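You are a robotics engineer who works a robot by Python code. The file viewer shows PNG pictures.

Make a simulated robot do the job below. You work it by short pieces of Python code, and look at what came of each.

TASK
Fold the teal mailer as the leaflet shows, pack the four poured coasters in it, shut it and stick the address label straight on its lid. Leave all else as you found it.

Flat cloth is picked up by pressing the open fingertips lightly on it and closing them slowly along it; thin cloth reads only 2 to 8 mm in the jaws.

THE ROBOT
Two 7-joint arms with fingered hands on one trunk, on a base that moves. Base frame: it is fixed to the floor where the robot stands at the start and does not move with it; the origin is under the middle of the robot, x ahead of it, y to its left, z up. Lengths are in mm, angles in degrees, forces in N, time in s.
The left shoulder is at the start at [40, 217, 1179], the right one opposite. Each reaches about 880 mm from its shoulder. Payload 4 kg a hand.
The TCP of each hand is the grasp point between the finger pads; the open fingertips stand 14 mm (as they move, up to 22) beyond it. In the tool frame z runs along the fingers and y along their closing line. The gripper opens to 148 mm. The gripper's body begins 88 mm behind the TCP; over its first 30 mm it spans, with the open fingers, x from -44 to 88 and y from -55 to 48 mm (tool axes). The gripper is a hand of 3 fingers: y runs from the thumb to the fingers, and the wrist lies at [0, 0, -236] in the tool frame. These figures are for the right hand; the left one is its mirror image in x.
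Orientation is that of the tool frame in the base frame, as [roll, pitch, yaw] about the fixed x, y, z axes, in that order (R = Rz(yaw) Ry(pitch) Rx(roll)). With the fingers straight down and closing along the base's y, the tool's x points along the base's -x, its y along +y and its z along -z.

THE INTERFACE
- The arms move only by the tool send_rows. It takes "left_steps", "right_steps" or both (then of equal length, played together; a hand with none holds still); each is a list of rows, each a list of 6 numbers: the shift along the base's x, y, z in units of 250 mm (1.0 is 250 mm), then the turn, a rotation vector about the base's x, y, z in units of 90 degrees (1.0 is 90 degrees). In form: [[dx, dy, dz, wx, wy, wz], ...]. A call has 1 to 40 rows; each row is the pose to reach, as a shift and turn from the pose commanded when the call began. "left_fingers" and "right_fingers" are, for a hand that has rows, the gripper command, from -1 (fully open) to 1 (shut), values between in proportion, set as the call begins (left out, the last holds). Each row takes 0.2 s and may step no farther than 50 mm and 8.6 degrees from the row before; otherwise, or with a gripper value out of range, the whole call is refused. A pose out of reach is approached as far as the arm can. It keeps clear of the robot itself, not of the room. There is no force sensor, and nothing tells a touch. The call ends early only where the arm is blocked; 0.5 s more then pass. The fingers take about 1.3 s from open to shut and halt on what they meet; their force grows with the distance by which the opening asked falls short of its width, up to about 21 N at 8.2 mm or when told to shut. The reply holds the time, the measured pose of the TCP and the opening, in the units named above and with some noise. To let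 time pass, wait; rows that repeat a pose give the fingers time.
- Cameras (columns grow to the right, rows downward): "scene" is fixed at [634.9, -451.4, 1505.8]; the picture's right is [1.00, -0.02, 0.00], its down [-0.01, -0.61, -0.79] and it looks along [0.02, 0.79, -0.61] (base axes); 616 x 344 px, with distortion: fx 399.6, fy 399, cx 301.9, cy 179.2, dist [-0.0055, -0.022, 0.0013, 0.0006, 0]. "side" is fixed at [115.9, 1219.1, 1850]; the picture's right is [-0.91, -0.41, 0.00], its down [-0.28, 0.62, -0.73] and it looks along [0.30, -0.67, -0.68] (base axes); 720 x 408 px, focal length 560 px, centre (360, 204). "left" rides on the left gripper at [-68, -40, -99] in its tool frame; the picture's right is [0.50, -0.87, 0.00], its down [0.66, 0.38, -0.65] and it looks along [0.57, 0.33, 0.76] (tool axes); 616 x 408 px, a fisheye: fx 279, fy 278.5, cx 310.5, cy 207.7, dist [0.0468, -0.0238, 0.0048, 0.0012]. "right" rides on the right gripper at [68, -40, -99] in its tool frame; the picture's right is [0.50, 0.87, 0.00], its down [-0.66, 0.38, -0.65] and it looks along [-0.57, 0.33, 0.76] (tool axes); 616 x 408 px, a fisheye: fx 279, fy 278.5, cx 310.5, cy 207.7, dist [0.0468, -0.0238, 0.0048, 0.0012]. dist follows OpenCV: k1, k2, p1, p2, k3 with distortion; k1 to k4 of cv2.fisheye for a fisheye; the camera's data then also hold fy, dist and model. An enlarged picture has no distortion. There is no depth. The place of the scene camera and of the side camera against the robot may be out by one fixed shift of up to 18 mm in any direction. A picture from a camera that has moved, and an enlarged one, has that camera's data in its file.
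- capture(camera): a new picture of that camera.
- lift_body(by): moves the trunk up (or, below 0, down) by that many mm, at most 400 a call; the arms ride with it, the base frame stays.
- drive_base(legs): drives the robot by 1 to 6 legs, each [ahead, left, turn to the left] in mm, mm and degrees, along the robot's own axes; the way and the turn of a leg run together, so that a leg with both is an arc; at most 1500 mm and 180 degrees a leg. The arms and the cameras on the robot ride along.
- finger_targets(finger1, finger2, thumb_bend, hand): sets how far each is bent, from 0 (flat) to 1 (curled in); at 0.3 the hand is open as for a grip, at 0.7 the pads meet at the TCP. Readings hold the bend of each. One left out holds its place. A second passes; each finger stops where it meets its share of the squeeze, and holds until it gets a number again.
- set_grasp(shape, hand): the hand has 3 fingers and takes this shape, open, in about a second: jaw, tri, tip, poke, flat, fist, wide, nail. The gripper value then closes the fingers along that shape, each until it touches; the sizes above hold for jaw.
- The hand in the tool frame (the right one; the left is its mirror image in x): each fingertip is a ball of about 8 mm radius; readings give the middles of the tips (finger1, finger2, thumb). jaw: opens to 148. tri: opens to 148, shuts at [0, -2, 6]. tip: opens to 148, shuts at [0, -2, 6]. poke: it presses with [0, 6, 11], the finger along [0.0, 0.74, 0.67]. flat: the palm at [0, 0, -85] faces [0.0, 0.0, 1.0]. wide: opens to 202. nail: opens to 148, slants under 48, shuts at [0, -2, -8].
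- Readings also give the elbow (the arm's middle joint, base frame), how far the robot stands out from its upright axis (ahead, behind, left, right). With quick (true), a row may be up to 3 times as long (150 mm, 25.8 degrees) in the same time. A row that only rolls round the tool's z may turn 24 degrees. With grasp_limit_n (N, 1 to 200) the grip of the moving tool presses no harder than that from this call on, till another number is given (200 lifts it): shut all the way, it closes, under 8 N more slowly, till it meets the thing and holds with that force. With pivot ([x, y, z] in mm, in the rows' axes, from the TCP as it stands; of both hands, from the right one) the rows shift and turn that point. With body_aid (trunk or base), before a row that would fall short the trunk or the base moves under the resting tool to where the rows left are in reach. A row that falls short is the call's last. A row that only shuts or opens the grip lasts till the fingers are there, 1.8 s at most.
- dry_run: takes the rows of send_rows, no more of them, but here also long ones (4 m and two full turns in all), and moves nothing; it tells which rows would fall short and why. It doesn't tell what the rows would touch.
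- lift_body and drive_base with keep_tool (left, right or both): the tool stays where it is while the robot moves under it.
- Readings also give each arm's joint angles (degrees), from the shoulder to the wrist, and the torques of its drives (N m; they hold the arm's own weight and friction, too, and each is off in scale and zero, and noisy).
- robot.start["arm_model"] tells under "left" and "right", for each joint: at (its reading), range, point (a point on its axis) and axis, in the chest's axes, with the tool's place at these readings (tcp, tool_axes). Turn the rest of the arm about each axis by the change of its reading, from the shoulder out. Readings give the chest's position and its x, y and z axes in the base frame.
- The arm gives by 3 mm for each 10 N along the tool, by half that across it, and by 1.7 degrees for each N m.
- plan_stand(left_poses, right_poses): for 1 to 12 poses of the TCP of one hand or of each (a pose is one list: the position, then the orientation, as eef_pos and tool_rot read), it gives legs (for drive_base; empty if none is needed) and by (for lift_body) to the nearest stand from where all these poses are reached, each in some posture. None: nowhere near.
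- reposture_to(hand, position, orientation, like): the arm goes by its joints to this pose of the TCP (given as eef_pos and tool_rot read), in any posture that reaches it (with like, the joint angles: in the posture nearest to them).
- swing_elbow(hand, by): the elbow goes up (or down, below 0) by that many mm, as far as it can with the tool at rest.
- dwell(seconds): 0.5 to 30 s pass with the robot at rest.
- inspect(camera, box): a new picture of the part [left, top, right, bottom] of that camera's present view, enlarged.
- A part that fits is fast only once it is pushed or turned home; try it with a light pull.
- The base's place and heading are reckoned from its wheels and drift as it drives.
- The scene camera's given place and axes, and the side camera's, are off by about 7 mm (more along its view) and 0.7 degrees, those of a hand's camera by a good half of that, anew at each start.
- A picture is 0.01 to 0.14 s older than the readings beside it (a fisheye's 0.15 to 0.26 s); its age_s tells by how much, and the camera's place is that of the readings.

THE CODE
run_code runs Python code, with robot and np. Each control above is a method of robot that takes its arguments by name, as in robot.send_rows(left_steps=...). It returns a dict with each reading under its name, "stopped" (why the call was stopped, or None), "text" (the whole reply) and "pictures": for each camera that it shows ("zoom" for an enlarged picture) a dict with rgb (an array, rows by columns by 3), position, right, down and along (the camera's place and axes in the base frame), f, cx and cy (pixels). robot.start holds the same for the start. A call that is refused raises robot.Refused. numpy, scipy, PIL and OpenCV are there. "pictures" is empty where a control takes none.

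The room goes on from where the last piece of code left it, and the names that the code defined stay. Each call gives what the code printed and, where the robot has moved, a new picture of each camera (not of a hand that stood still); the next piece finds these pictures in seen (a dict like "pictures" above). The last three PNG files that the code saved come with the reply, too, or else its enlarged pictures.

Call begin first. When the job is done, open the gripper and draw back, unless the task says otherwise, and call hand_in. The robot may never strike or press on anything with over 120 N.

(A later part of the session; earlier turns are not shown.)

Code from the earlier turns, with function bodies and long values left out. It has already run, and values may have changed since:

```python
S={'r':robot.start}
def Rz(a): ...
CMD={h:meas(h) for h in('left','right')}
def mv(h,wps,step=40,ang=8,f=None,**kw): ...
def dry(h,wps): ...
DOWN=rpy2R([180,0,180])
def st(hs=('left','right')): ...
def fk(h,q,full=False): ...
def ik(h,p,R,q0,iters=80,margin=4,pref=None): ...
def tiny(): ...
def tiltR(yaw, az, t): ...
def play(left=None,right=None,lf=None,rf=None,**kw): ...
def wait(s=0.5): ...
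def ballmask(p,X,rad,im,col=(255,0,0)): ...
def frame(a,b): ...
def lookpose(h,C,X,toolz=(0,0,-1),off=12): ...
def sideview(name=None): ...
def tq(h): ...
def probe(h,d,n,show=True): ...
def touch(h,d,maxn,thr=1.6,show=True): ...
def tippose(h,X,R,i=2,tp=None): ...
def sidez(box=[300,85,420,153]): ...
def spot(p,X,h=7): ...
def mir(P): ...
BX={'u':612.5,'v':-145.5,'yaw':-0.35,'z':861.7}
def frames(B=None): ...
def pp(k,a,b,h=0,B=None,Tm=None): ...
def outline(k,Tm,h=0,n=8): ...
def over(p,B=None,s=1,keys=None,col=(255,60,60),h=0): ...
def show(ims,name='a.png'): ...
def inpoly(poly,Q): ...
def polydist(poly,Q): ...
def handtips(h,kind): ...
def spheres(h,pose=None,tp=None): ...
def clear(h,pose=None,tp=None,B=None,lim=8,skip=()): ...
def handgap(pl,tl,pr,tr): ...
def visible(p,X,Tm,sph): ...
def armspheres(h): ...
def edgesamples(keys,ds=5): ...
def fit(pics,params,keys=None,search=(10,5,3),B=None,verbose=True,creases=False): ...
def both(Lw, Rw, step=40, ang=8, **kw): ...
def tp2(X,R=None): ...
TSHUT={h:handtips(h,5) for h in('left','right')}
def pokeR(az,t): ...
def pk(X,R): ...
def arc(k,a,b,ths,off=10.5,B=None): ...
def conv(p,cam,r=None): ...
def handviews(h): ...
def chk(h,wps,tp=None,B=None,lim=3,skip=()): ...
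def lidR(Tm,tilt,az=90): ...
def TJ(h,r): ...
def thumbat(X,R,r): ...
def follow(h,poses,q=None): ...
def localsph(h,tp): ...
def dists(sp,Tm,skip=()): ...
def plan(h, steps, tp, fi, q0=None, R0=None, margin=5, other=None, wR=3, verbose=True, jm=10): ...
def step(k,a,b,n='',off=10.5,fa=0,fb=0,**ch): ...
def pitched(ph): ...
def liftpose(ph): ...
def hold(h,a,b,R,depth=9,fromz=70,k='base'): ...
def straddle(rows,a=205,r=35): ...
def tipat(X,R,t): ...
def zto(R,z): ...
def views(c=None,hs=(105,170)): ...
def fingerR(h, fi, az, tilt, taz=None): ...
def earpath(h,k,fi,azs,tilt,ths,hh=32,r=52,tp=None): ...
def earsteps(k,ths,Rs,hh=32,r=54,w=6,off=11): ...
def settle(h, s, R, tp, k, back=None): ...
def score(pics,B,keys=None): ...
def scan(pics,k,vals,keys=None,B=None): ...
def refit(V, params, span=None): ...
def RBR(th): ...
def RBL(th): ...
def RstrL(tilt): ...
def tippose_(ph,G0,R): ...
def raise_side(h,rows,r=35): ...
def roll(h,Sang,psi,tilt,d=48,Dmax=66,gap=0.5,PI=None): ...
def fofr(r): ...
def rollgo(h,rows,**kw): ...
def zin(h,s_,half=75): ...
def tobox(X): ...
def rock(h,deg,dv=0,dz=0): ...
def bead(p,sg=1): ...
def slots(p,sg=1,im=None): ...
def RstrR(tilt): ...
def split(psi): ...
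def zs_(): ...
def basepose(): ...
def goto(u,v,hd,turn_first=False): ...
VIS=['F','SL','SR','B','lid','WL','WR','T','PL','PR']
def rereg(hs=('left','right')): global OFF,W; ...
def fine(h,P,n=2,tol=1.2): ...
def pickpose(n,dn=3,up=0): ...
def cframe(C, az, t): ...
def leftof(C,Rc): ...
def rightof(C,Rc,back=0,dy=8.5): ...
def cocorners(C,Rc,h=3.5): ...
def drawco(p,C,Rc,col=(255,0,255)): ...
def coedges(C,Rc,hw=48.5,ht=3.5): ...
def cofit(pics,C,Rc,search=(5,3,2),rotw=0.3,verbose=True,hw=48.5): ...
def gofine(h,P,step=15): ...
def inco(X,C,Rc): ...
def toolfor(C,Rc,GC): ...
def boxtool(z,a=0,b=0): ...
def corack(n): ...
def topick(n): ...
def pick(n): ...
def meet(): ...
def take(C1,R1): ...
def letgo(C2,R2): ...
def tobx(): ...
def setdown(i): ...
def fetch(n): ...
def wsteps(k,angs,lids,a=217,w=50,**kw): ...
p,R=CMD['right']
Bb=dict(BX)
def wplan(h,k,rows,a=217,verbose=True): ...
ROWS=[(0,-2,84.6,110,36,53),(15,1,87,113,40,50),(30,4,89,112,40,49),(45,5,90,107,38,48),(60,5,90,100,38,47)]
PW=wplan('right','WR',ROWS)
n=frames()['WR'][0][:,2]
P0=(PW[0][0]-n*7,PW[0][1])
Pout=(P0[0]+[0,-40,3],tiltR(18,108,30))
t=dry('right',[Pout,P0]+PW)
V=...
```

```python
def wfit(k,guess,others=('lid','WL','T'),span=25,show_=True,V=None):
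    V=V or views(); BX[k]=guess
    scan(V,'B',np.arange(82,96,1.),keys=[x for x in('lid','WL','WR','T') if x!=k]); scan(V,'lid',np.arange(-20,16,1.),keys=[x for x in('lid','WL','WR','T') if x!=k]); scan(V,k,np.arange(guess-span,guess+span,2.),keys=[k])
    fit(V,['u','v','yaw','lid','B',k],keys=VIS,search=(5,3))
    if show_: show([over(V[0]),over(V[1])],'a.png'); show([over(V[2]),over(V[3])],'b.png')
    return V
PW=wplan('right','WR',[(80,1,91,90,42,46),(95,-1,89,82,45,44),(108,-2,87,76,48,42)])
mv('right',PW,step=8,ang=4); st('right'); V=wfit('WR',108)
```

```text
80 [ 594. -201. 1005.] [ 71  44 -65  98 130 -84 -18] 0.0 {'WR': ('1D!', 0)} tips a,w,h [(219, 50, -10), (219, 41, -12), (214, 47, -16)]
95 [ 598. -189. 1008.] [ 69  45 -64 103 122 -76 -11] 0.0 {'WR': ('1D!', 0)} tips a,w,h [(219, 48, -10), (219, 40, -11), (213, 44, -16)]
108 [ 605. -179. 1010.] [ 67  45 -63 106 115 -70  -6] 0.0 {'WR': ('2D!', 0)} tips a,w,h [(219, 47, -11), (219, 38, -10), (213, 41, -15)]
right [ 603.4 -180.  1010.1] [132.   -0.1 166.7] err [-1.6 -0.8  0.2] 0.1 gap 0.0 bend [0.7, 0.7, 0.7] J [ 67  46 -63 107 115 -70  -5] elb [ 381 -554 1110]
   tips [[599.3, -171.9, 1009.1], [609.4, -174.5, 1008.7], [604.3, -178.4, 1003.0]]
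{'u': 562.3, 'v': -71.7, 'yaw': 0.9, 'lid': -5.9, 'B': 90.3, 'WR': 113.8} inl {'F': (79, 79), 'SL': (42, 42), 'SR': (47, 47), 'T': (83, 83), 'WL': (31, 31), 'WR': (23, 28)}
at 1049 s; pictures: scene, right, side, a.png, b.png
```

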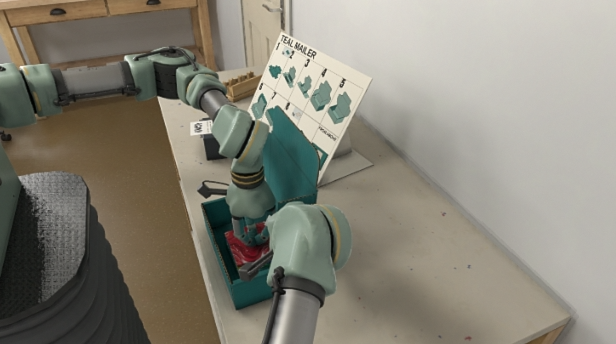

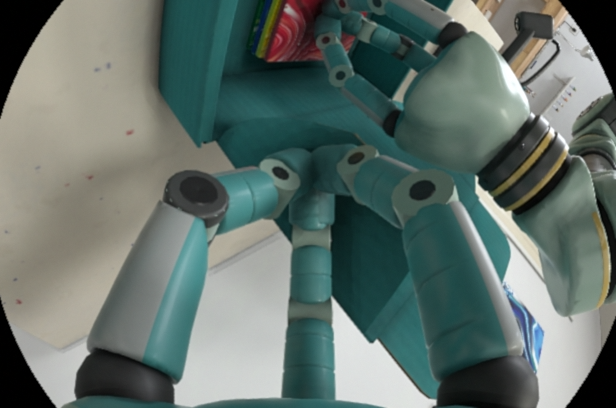

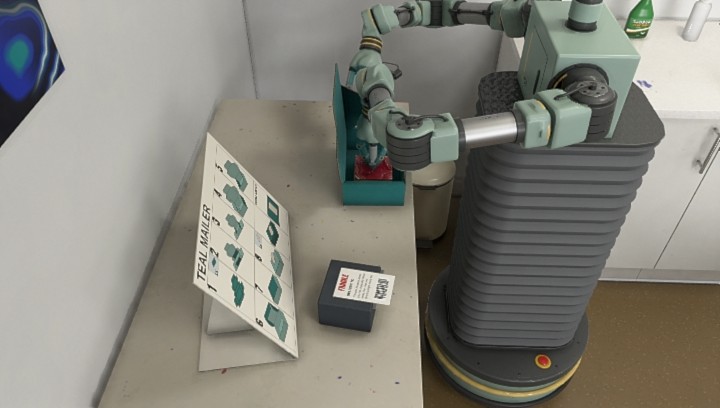

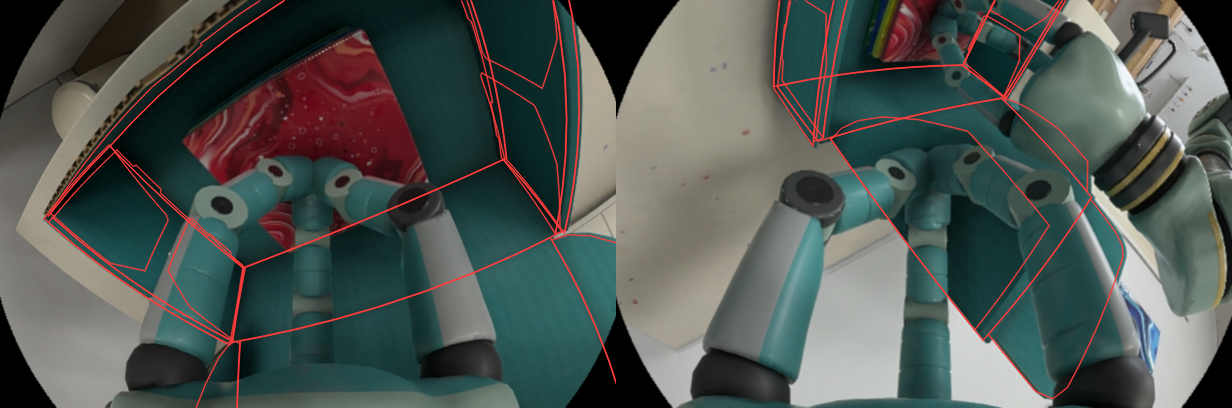

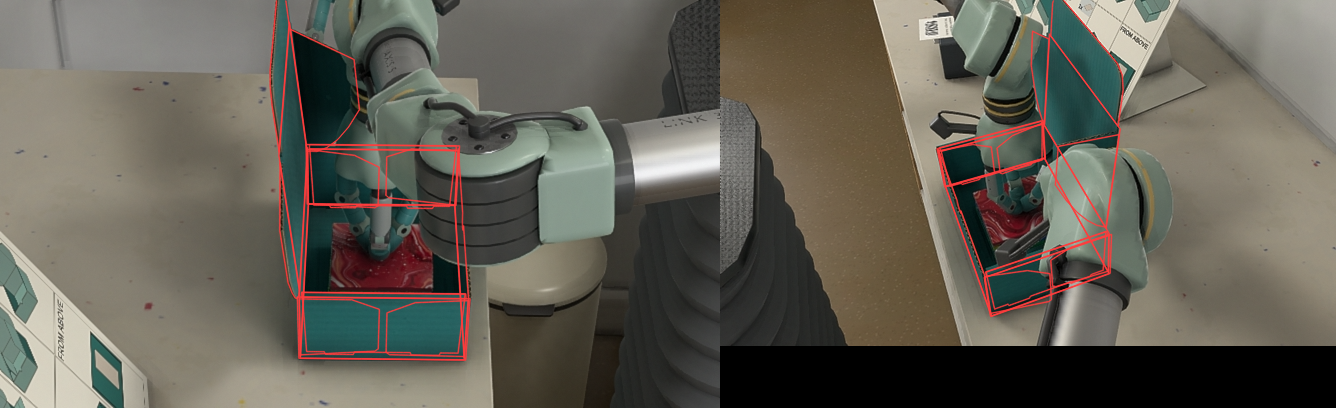

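```python
PW=wplan('right','WR',[(115,-7,89,72,50,42),(121,-8,88,68,51,42)])
mv('right',PW,step=6,ang=4); V=wfit('WR',120,span=12,show_=False); V1=V
back=wplan('right','WR',[(95,-4,88,80,46,44),(70,-3,88,90,42,44)],verbose=False)
mv('right',back+[(back[-1][0]+[0,-45,10],tiltR(5,95,35))],step=10,ang=4); wait(1)
V=wfit('WR',85); show([V1[1],V1[2]],'c.png')
```

```text
115 [ 607. -176. 1012.] [ 65  46 -62 108 109 -66  -1] 0.0 {'WR': ('2D!', 0)} tips a,w,h [(218, 47, -11), (220, 38, -10), (213, 41, -15)]
121 [ 611. -171. 1012.] [ 65  46 -63 110 103 -63   5] 0.0 {'WR': ('2D!', 0)} tips a,w,h [(218, 47, -11), (220, 38, -10), (213, 41, -15)]
{'u': 562.2, 'v': -70.9, 'yaw': 1.0, 'lid': -7.9, 'B': 89.8, 'WR': 126.7} inl {'F': (69, 70), 'SL': (47, 47), 'SR': (41, 41), 'T': (93, 93), 'WL': (47, 47), 'WR': (37, 39)}
{'u': 561.8, 'v': -71.5, 'yaw': 1.0, 'lid': -4.9, 'B': 91.0, 'WR': 82.4} inl {'F': (114, 115), 'SL': (47, 51), 'SR': (47, 47), 'T': (80, 80), 'WL': (47, 47), 'WR': (53, 54)}
at 1054 s; pictures: scene, right, side, a.png, b.png, c.png
```

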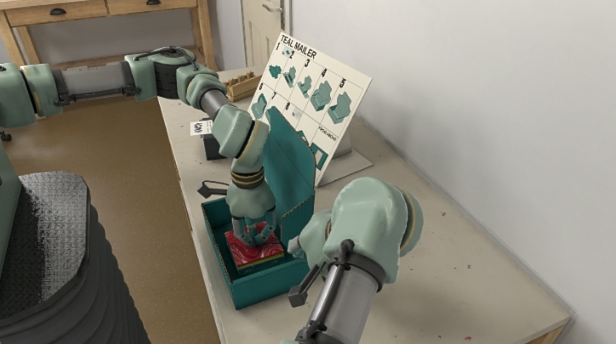

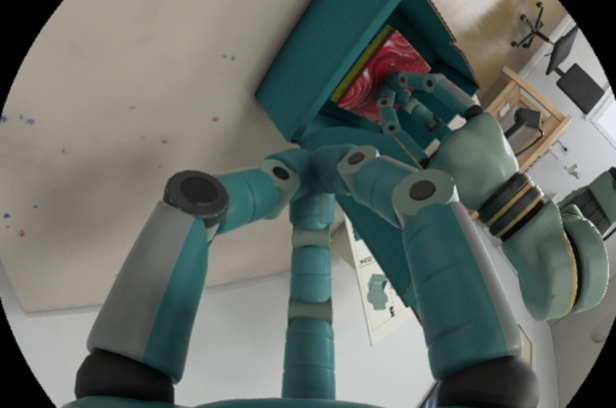

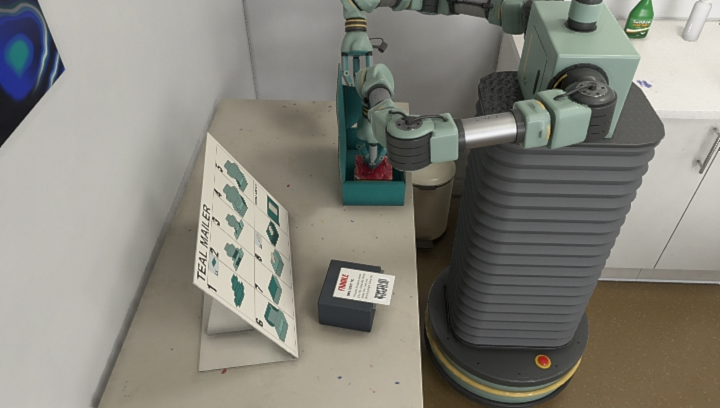

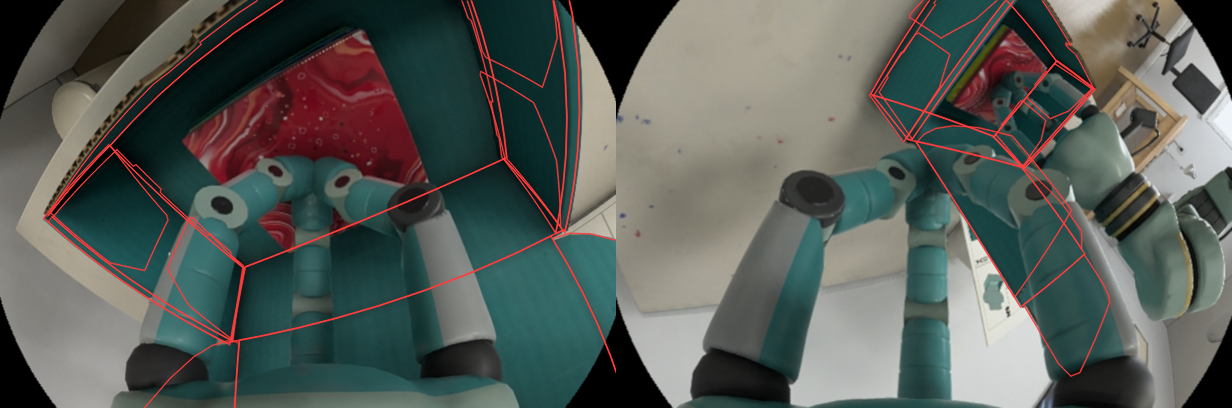

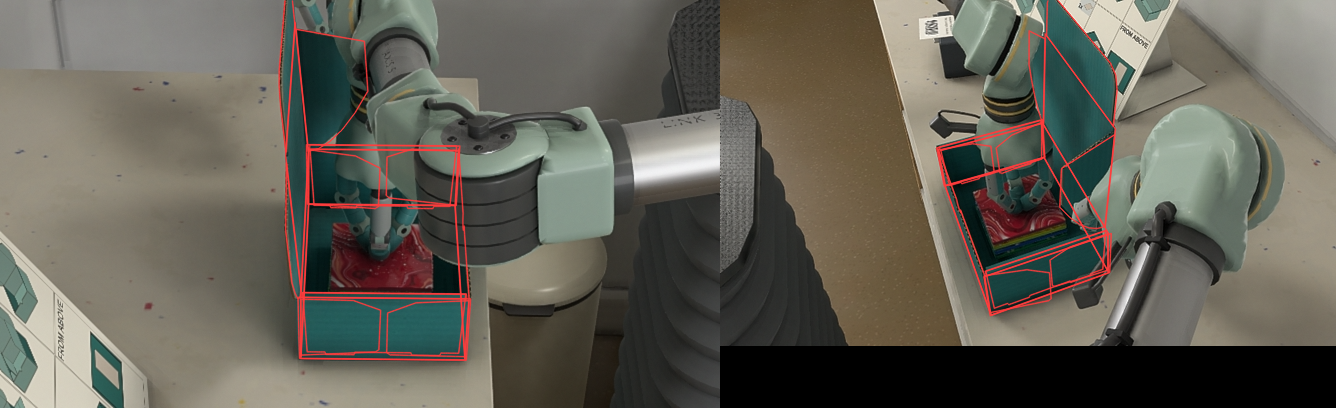

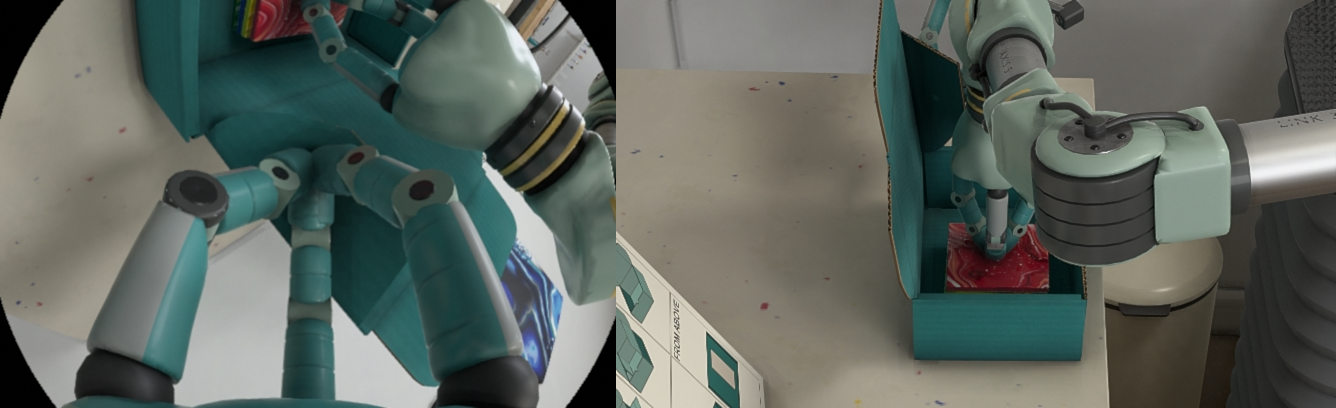

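```python
PW=wplan('right','WR',[(80,-5,90,90,42,44),(100,-5,90,80,46,43),(115,-7,90,72,50,42),(121,-8,89,68,51,42),(127,-9,89,65,52,42)],verbose=False)
mv('right',PW[:1],step=15); mv('right',PW[1:],step=7,ang=4); V=wfit('WR',130,span=12,show_=False)
back=wplan('right','WR',[(100,-5,89,80,46,44),(75,-4,89,90,42,44)],verbose=False)
mv('right',back+[(back[-1][0]+[0,-45,10],tiltR(5,95,35))],step=10,ang=4)
mv('right',[((530,-245,1060),tiltR(-20,45,30))],f=-1); wait(0.5)
V=wfit('WR',88)
```

```text
{'u': 562.2, 'v': -72.0, 'yaw': 1.0, 'lid': -7.9, 'B': 89.7, 'WR': 134.6} inl {'F': (68, 68), 'SL': (55, 55), 'SR': (41, 41), 'T': (91, 91), 'WL': (47, 47), 'WR': (51, 57)}
{'u': 561.4, 'v': -72.1, 'yaw': 1.2, 'lid': -3.5, 'B': 89.5, 'WR': 91.1} inl {'F': (66, 66), 'SL': (42, 44), 'SR': (54, 54), 'T': (105, 105), 'WL': (45, 45), 'WR': (69, 70)}
at 1064 s; pictures: scene, right, side, a.png, b.png
```

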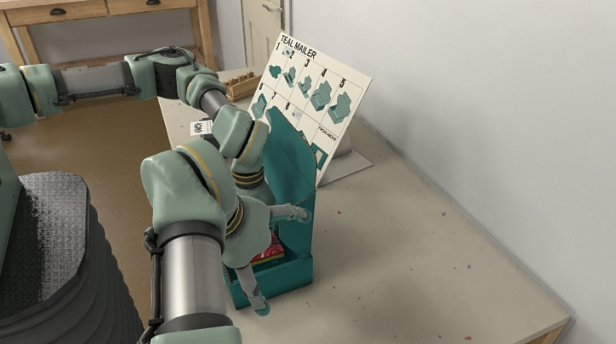

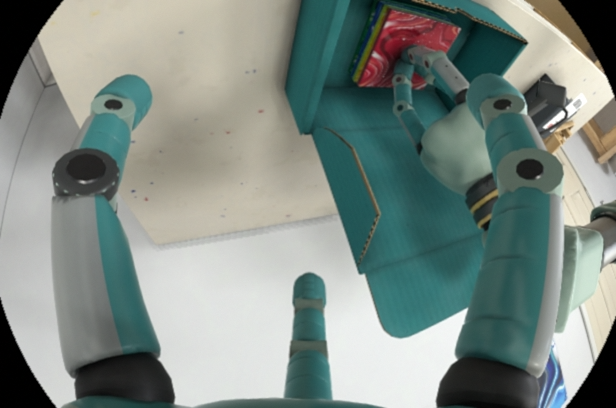

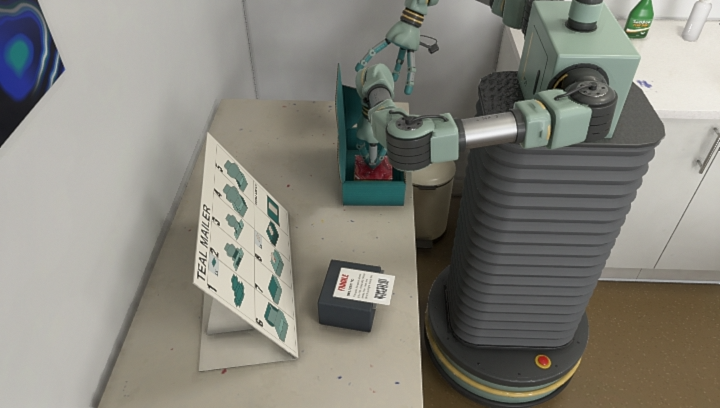

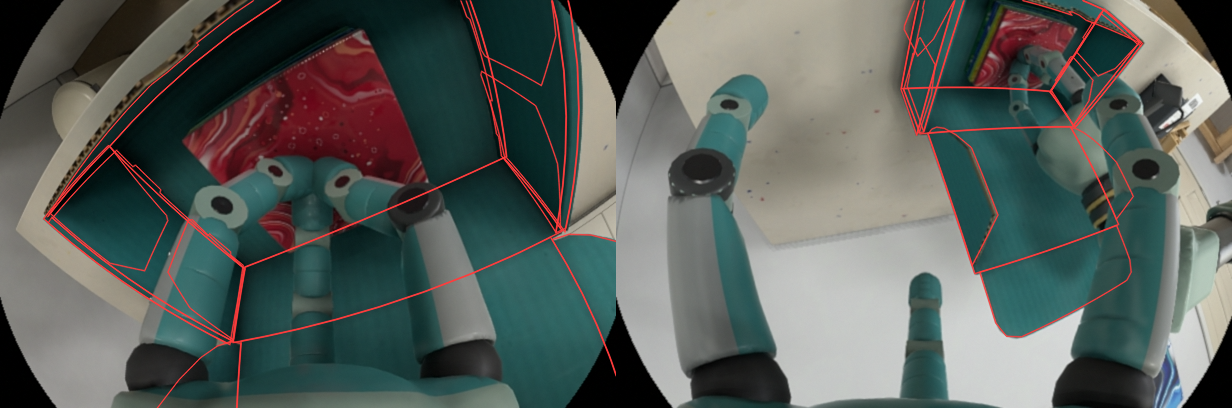

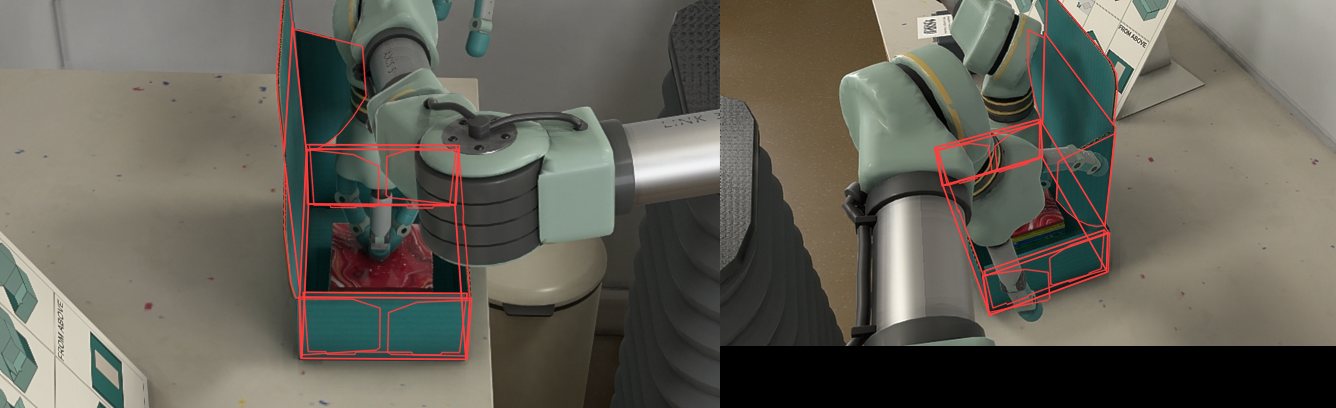

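```python
p,R=CMD['left']; mv('left',[(p+[0,0,25],R)],step=10); mv('left',[(p+[-15,10,110],R),((540,160,1040),tiltR(-190,-100,12))],step=30)
RHr=Rz(0)@DOWN; HOLDr=(np.r_[pp('base',0,0,0)[:2],910.5],RHr)
play(right=[CMD['right']]*2,rf=1); wait(0.5); print(S['r']['right_finger_gap'])
w=[((500,-200,1060),RHr),(HOLDr[0]+[-25,-20,140],RHr),(HOLDr[0]+[-3,0,60],RHr),(HOLDr[0]+[0,0,5],RHr)]
print(chk('right',w,TSHUT['right'],lim=15))
mv('right',w,step=25); fine('right',w[-1]); touch('right',[0,0,-2],10,thr=6)
V=wfit('WR',91,span=8)
ROWS=[(0,BX['lid'],BX['B'],110,36,53),(15,0,91,113,40,50),(30,2,93,112,40,49),(45,2,93,107,38,48),(60,2,93,100,38,47),(80,-1,92,90,42,46),(95,-4,91,82,45,44),(108,-6,90,76,48,42)]
PW=wplan('left','WL',ROWS)
n=frames()['WL'][0][:,2]; P0=(PW[0][0]-n*7,PW[0][1]); Pout=(P0[0]+[0,40,3],tiltR(-198,-108,30)); Pa=((610,170,1025),tiltR(-195,-105,20))
print(chk('left',[Pa,Pout,P0],TSHUT['left'],lim=15)); print(dry('left',[Pa,Pout,P0]+PW))
```

```text
0.1
{}
[561.4 -72.1 913.5] meas [561.4 -71.  912.6] F 0 tips z [905.5 906.8 907.4]
[561.4 -72.1 911.5] meas [561.5 -71.6 911.6] F -0.0 tips z [904.5 905.8 906.4]
[561.4 -72.1 909.5] meas [561.3 -71.2 910.7] F 3.2 tips z [904.8 904.9 905.5]
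[561.4 -72.1 907.5] meas [561.2 -71.  910.4] F 6.8 tips z [904.5 904.6 905.2]
[561.4 -72.1 905.5] meas [561.4 -70.7 910.3] F 9.4 tips z [904.2 904.  904.5]
[561.4 -72.1 903.5] meas [561.3 -70.7 910.2] F 12.5 tips z [904.1 903.9 904.3]
{'u': 561.2, 'v': -71.9, 'yaw': 1.4, 'lid': -3.1, 'B': 89.1, 'WR': 84.4} inl {'F': (75, 76), 'SL': (40, 40), 'SR': (41, 41), 'T': (78, 78), 'WL': (43, 43), 'WR': (19, 19)}
0 [ 674.   94. 1005.] [  82   33  -73   55  152 -116  -46] 0.0 {'WL': ('1P', -1)} tips a,w,h [(218, 53, -28), (219, 50, -36), (214, 57, -35)]
15 [ 638.   94. 1007.] [  80   38  -72   64  155 -115  -45] 0.0 {'WL': ('1M', 0)} tips a,w,h [(219, 51, -15), (219, 46, -22), (214, 53, -22)]
30 [ 613.   89. 1006.] [  78   42  -71   75  153 -109  -42] 0.0 {'WL': ('1D!', 0)} tips a,w,h [(219, 51, -10), (218, 44, -16), (214, 52, -17)]
45 [ 601.   83. 1005.] [  77   45  -71   84  147 -102  -37] 0.0 {'WL': ('1D!', 0)} tips a,w,h [(219, 51, -10), (218, 43, -14), (214, 50, -17)]
60 [ 591.   75. 1004.] [ 76  49 -70  92 141 -94 -30] 0.0 {'WL': ('1D!', 0)} tips a,w,h [(219, 50, -10), (218, 42, -13), (214, 49, -17)]
80 [ 588.   60. 1006.] [ 72  52 -68  99 134 -82 -24] 0.0 {'WL': ('1D!', 0)} tips a,w,h [(219, 50, -10), (219, 41, -12), (214, 47, -16)]
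95 [ 591.   48. 1009.] [ 70  53 -67 104 126 -73 -17] 0.0 {'WL': ('1D!', 0)} tips a,w,h [(219, 48, -10), (219, 40, -11), (213, 44, -16)]
108 [ 597.   39. 1011.] [ 69  54 -67 108 119 -65 -12] 0.0 {'WL': ('2D!', 0)} tips a,w,h [(218, 47, -11), (219, 38, -10), (213, 41, -15)]
{'WL': ('1P', 3, [681.0, 94.0, 1004.0])}
every row is in reach
left fingertips at the last pose, as now bent (base frame): [[540.0, 249.0, 1008.0], [548.0, 255.0, 1008.0], [540.0, 257.0, 1001.0]]
at 1082 s; pictures: scene, right, left, side, a.png, b.png
```

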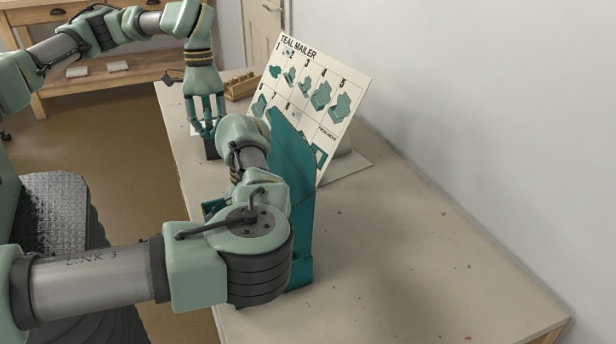

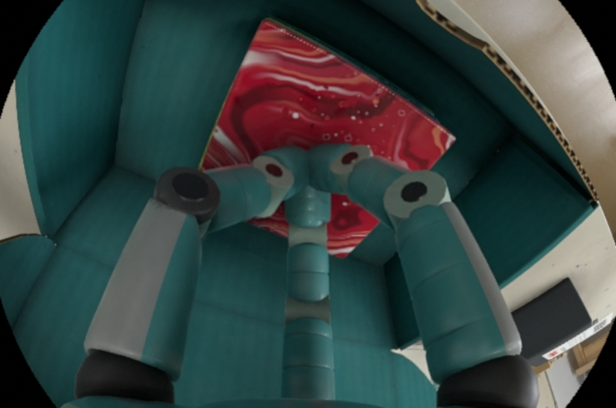

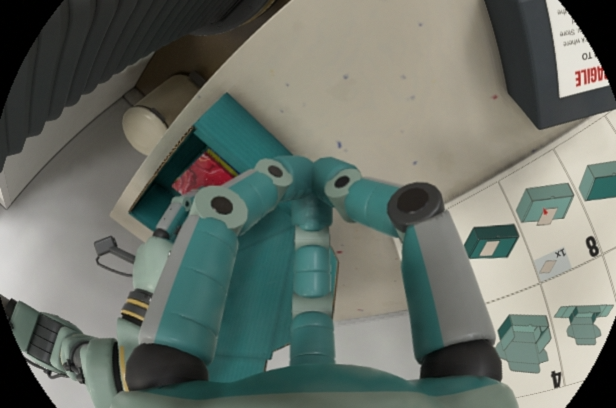

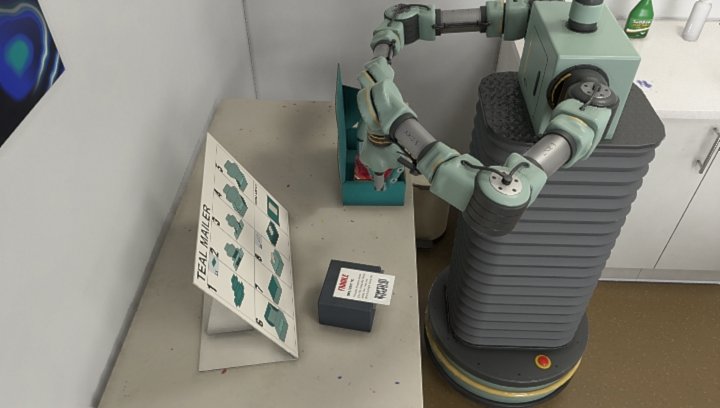

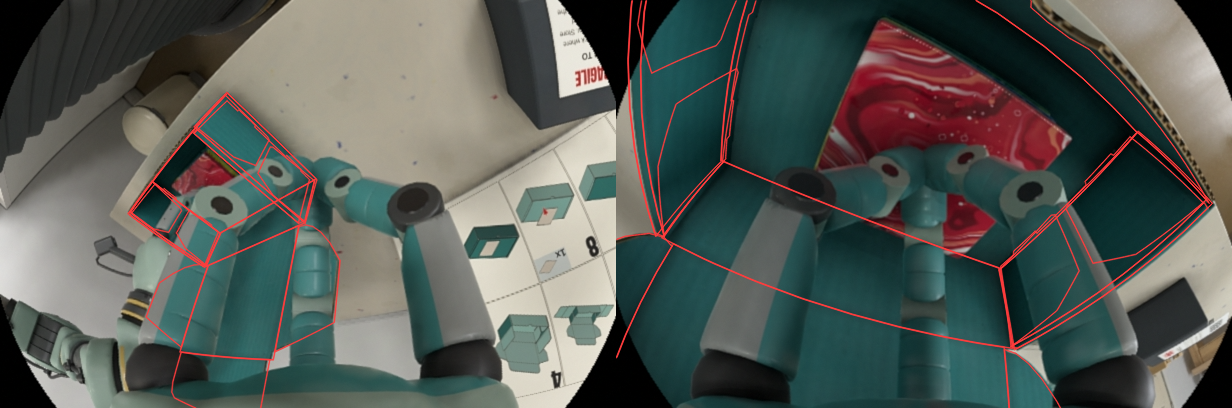

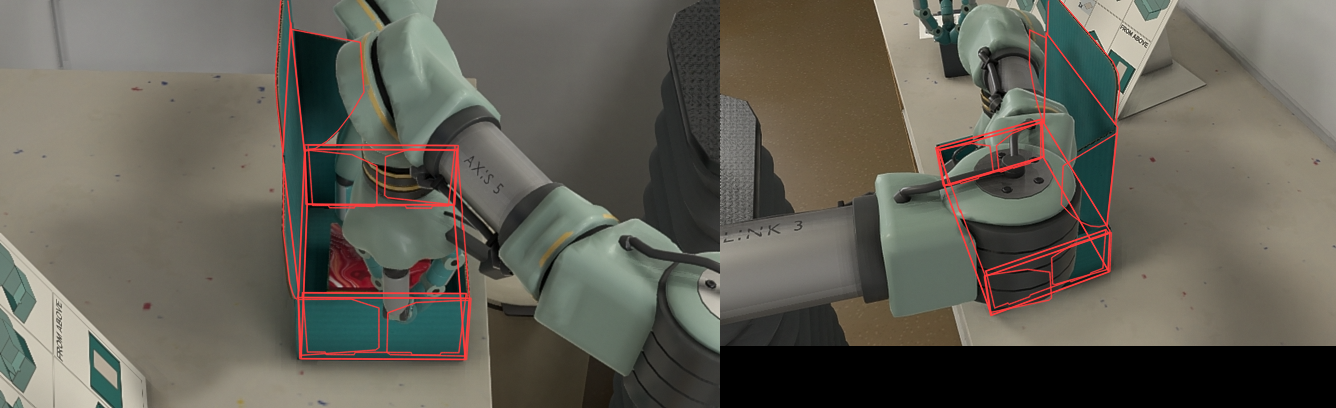

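```python
BX['WR']=90
mv('left',[Pa,Pout,P0],step=20); st('left'); mv('left',PW[:5],step=10,ang=4); mv('left',PW[5:],step=8,ang=4); st()
V=wfit('WL',108)
```

```text
left [ 681.3   95.9 1003.3] [143.9   0.  -18.4] err [ 0.7  1.6 -1. ] 0.3 gap 0.0 bend [0.71, 0.71, 0.7] J [  82   32  -71   54  151 -117  -46] elb [ 450  291 1168]
   tips [[675.2, 92.4, 1000.3], [685.4, 89.7, 999.7], [681.9, 98.4, 993.5]]
left [ 596.4   43.4 1011. ] [132.1  -0.1  15.6] err [-1.   4.6  0.4] 0.3 gap 0.0 bend [0.71, 0.71, 0.7] J [ 68  54 -65 109 119 -66 -10] elb [ 349  401 1129]
   tips [[593.4, 36.7, 1009.1], [603.4, 39.9, 1008.4], [596.1, 43.9, 1000.8]]
right [561.1 -70.4 909.8] [ 179.9    0.2 -179.9] err [-0.3  1.8  6.3] 0.3 gap 0.1 bend [0.71, 0.71, 0.7] J [  84    9  -93   92  117 -104   25] elb [ 488 -340 1167]
   tips [[555.2, -67.7, 903.7], [566.9, -67.6, 903.5], [561.4, -77.4, 903.9]]
{'u': 561.0, 'v': -70.1, 'yaw': 1.3, 'lid': -5.8, 'B': 90.0, 'WL': 109.5} inl {'F': (25, 25), 'SL': (30, 30), 'SR': (17, 17), 'T': (80, 86), 'WL': (32, 32), 'WR': (22, 26)}
at 1090 s; pictures: scene, left, side, a.png, b.png
```

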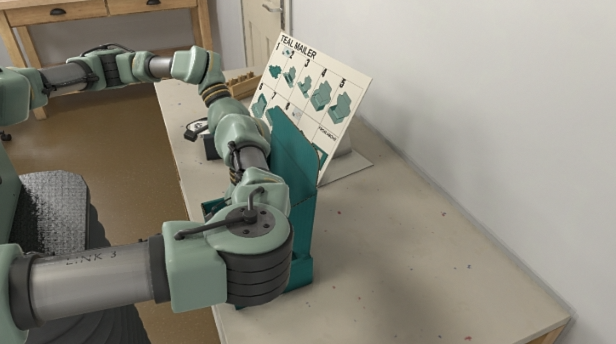

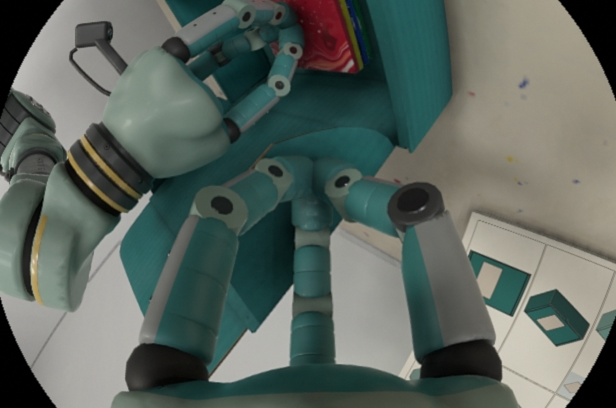

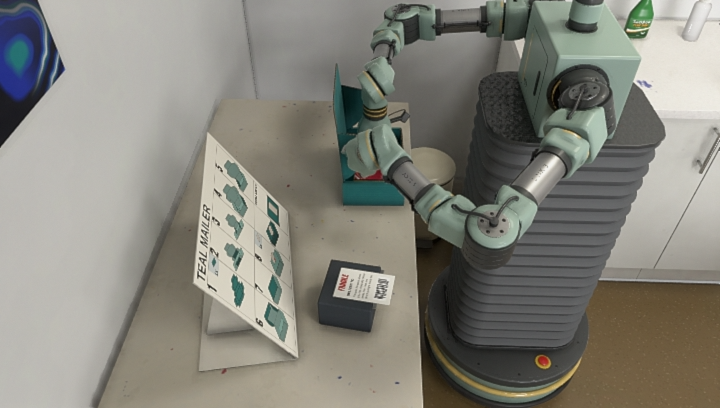

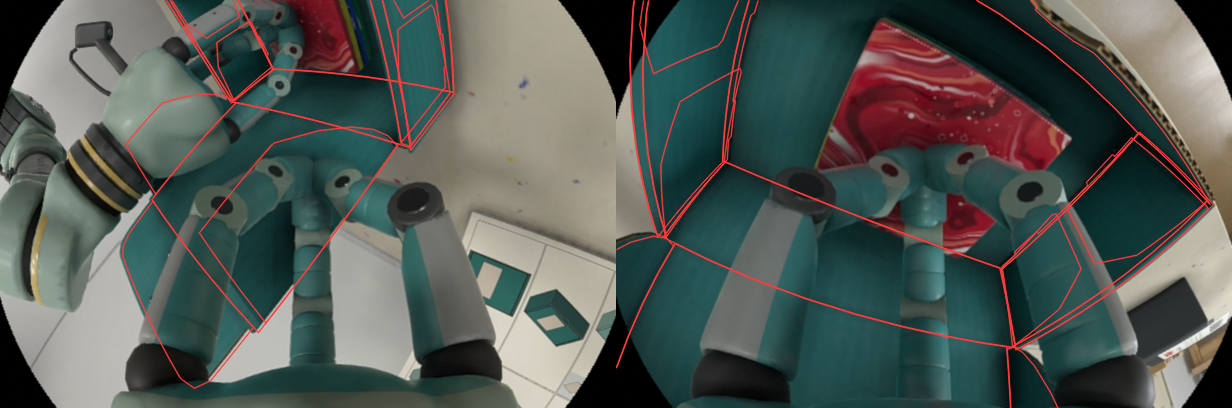

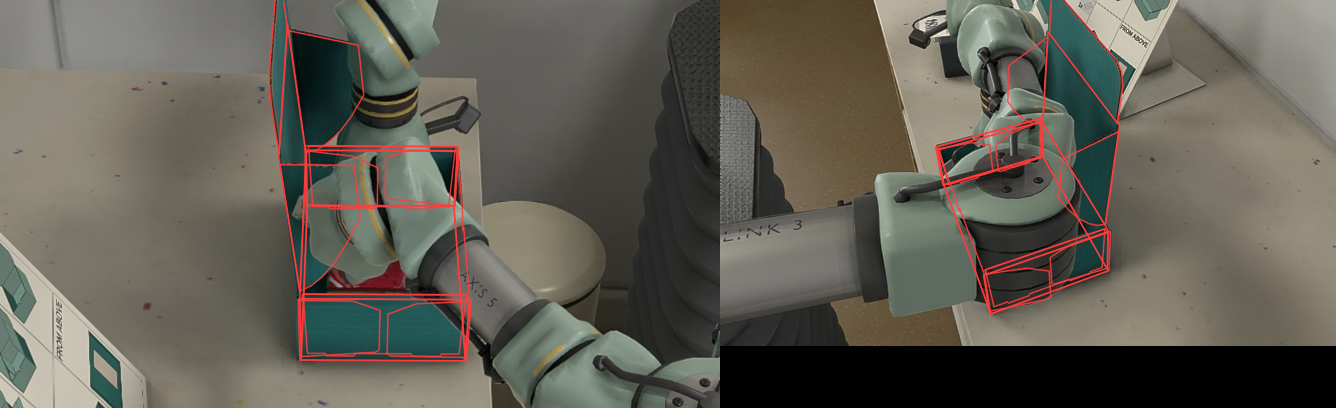

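```python
PW=wplan('left','WL',[(115,-7,90,72,50,42),(121,-8,89,68,51,42),(125,-9,89,65,52,42)],verbose=False)
mv('left',PW,step=6,ang=4); st('left'); V=wfit('WL',128,span=12,show_=False)
back=wplan('left','WL',[(100,-5,89,80,46,44),(72,-4,89,90,42,44)],verbose=False)
mv('left',back+[(back[-1][0]+[0,45,10],tiltR(-185,-95,35))],step=10,ang=4)
mv('left',[((520,130,1060),tiltR(-165,-45,30))]); play(left=[CMD['left']]*2,lf=-1); wait(0.5)
V=wfit('WL',86)
```

```text
left [ 605.    30.6 1013.4] [128.    0.2  26.5] err [-0.3  2.4  1.2] 0.3 gap 0.0 bend [0.71, 0.71, 0.7] J [ 65  56 -65 116 102 -56   5] elb [ 340  409 1122]
   tips [[603.4, 23.3, 1011.9], [612.6, 28.3, 1011.2], [604.9, 30.3, 1003.2]]
{'u': 561.2, 'v': -70.4, 'yaw': 1.5, 'lid': -8.0, 'B': 89.0, 'WL': 125.9} inl {'F': (25, 25), 'SL': (30, 30), 'SR': (16, 17), 'T': (103, 103), 'WL': (46, 50), 'WR': (24, 25)}
{'u': 561.0, 'v': -71.5, 'yaw': 1.3, 'lid': -3.7, 'B': 89.8, 'WL': 79.3} inl {'F': (73, 73), 'SL': (36, 36), 'SR': (38, 38), 'T': (103, 103), 'WL': (70, 71), 'WR': (22, 23)}
at 1099 s; pictures: scene, left, side, a.png, b.png
```

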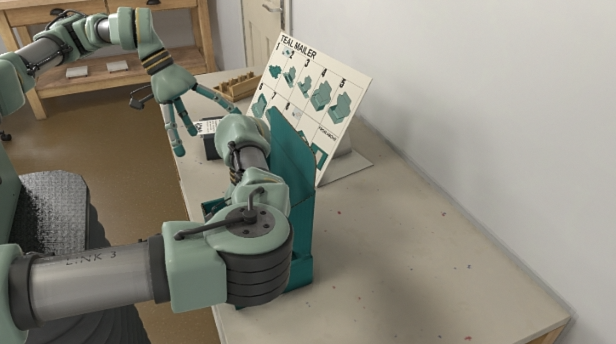

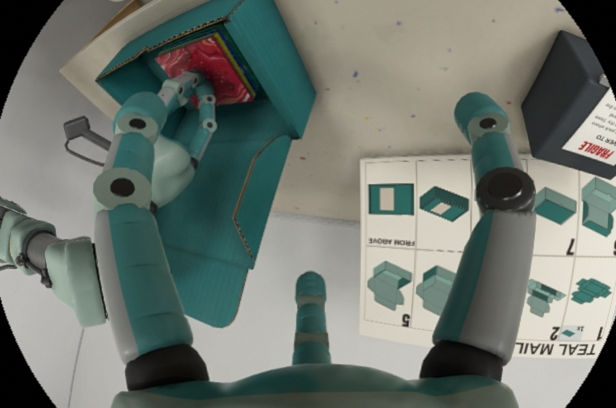

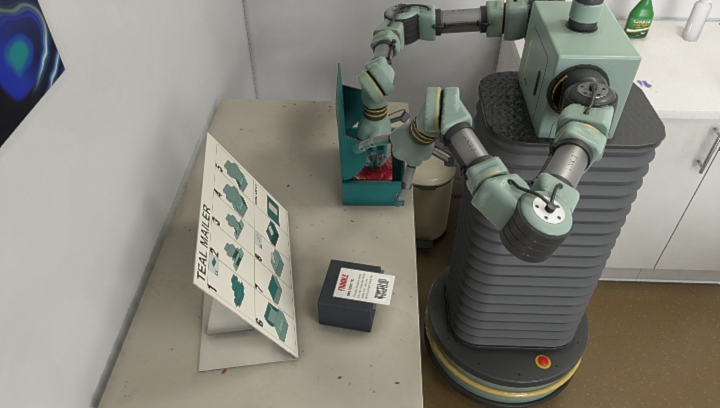

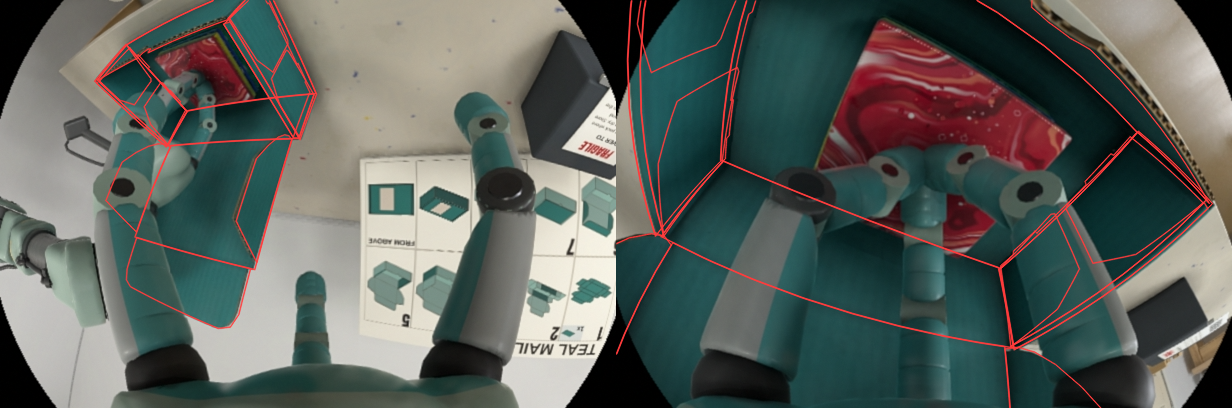

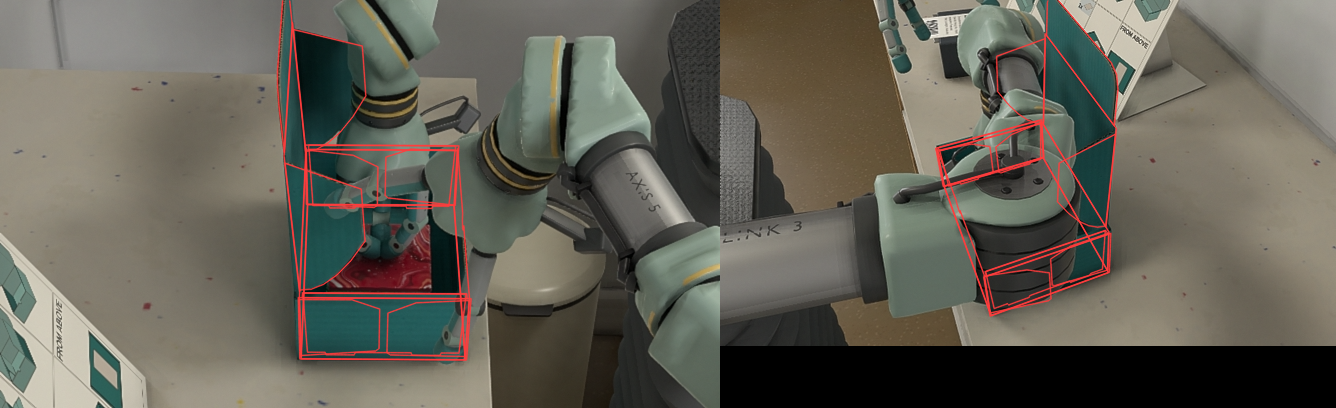

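```python
play(left=[CMD['left']]*2,lf=1); wait(0.5); print(S['r']['left_finger_gap'])
PW=wplan('left','WL',[(72,-4,90,90,42,44),(100,-5,90,80,46,43),(115,-7,90,72,50,42),(125,-9,89,65,52,42),(134,-10,88.5,60,53,41)])
mv('left',[(PW[0][0]+[0,40,10],tiltR(-185,-95,35)),PW[0]],step=20); mv('left',PW[1:],step=7,ang=4); st('left'); V=wfit('WL',135,span=12,show_=False)
back=wplan('left','WL',[(115,-7,89,72,50,42),(100,-5,89,80,46,44),(76,-4,89,90,42,44)],verbose=False)
mv('left',back+[(back[-1][0]+[0,45,10],tiltR(-185,-95,35))],step=10,ang=4)
mv('left',[((520,130,1060),tiltR(-165,-45,30))]); play(left=[CMD['left']]*2,lf=-1); wait(0.5)
V=wfit('WL',88)
```

```text
0.0
72 [ 601.   67. 1009.] [ 74  51 -69  95 136 -83 -26] 0.0 {'WL': ('1D!', 0)} tips a,w,h [(218, 48, -10), (219, 39, -13), (214, 45, -17)]
100 [ 596.   45. 1010.] [ 71  54 -68 105 125 -70 -16] 0.0 {'WL': ('1D!', 0)} tips a,w,h [(218, 47, -10), (219, 39, -10), (213, 43, -15)]
115 [ 599.   34. 1011.] [ 68  55 -68 110 114 -59  -8] 0.0 {'WL': ('2D!', 0)} tips a,w,h [(218, 47, -11), (219, 38, -10), (213, 41, -15)]
125 [ 605.   27. 1012.] [ 68  56 -69 114 102 -53   3] 0.0 {'WL': ('2D!', 0)} tips a,w,h [(218, 47, -12), (220, 38, -10), (213, 41, -15)]
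134 [ 611.   21. 1012.] [ 67  55 -70 117  92 -51  14] 0.0 {'WL': ('2D!', 0)} tips a,w,h [(218, 46, -12), (220, 38, -10), (213, 40, -15)]
left [ 611.6   23.6 1012.1] [127.    0.3  31.4] err [ 0.7  2.4 -0.1] 0.3 gap 0.0 bend [0.71, 0.71, 0.7] J [ 67  55 -68 118  92 -52  15] elb [ 346  408 1122]
   tips [[609.8, 15.8, 1011.4], [618.9, 20.8, 1011.1], [612.0, 22.6, 1004.0]]
{'u': 561.4, 'v': -71.0, 'yaw': 1.6, 'lid': -7.7, 'B': 87.6, 'WL': 134.6} inl {'F': (25, 25), 'SL': (30, 30), 'SR': (19, 19), 'T': (107, 107), 'WL': (53, 57), 'WR': (28, 29)}
{'u': 561.6, 'v': -71.9, 'yaw': 1.3, 'lid': -3.6, 'B': 88.2, 'WL': 89.7} inl {'F': (78, 78), 'SL': (36, 36), 'SR': (37, 37), 'T': (103, 103), 'WL': (65, 65), 'WR': (24, 24)}
at 1116 s; pictures: scene, side, a.png, b.png
```

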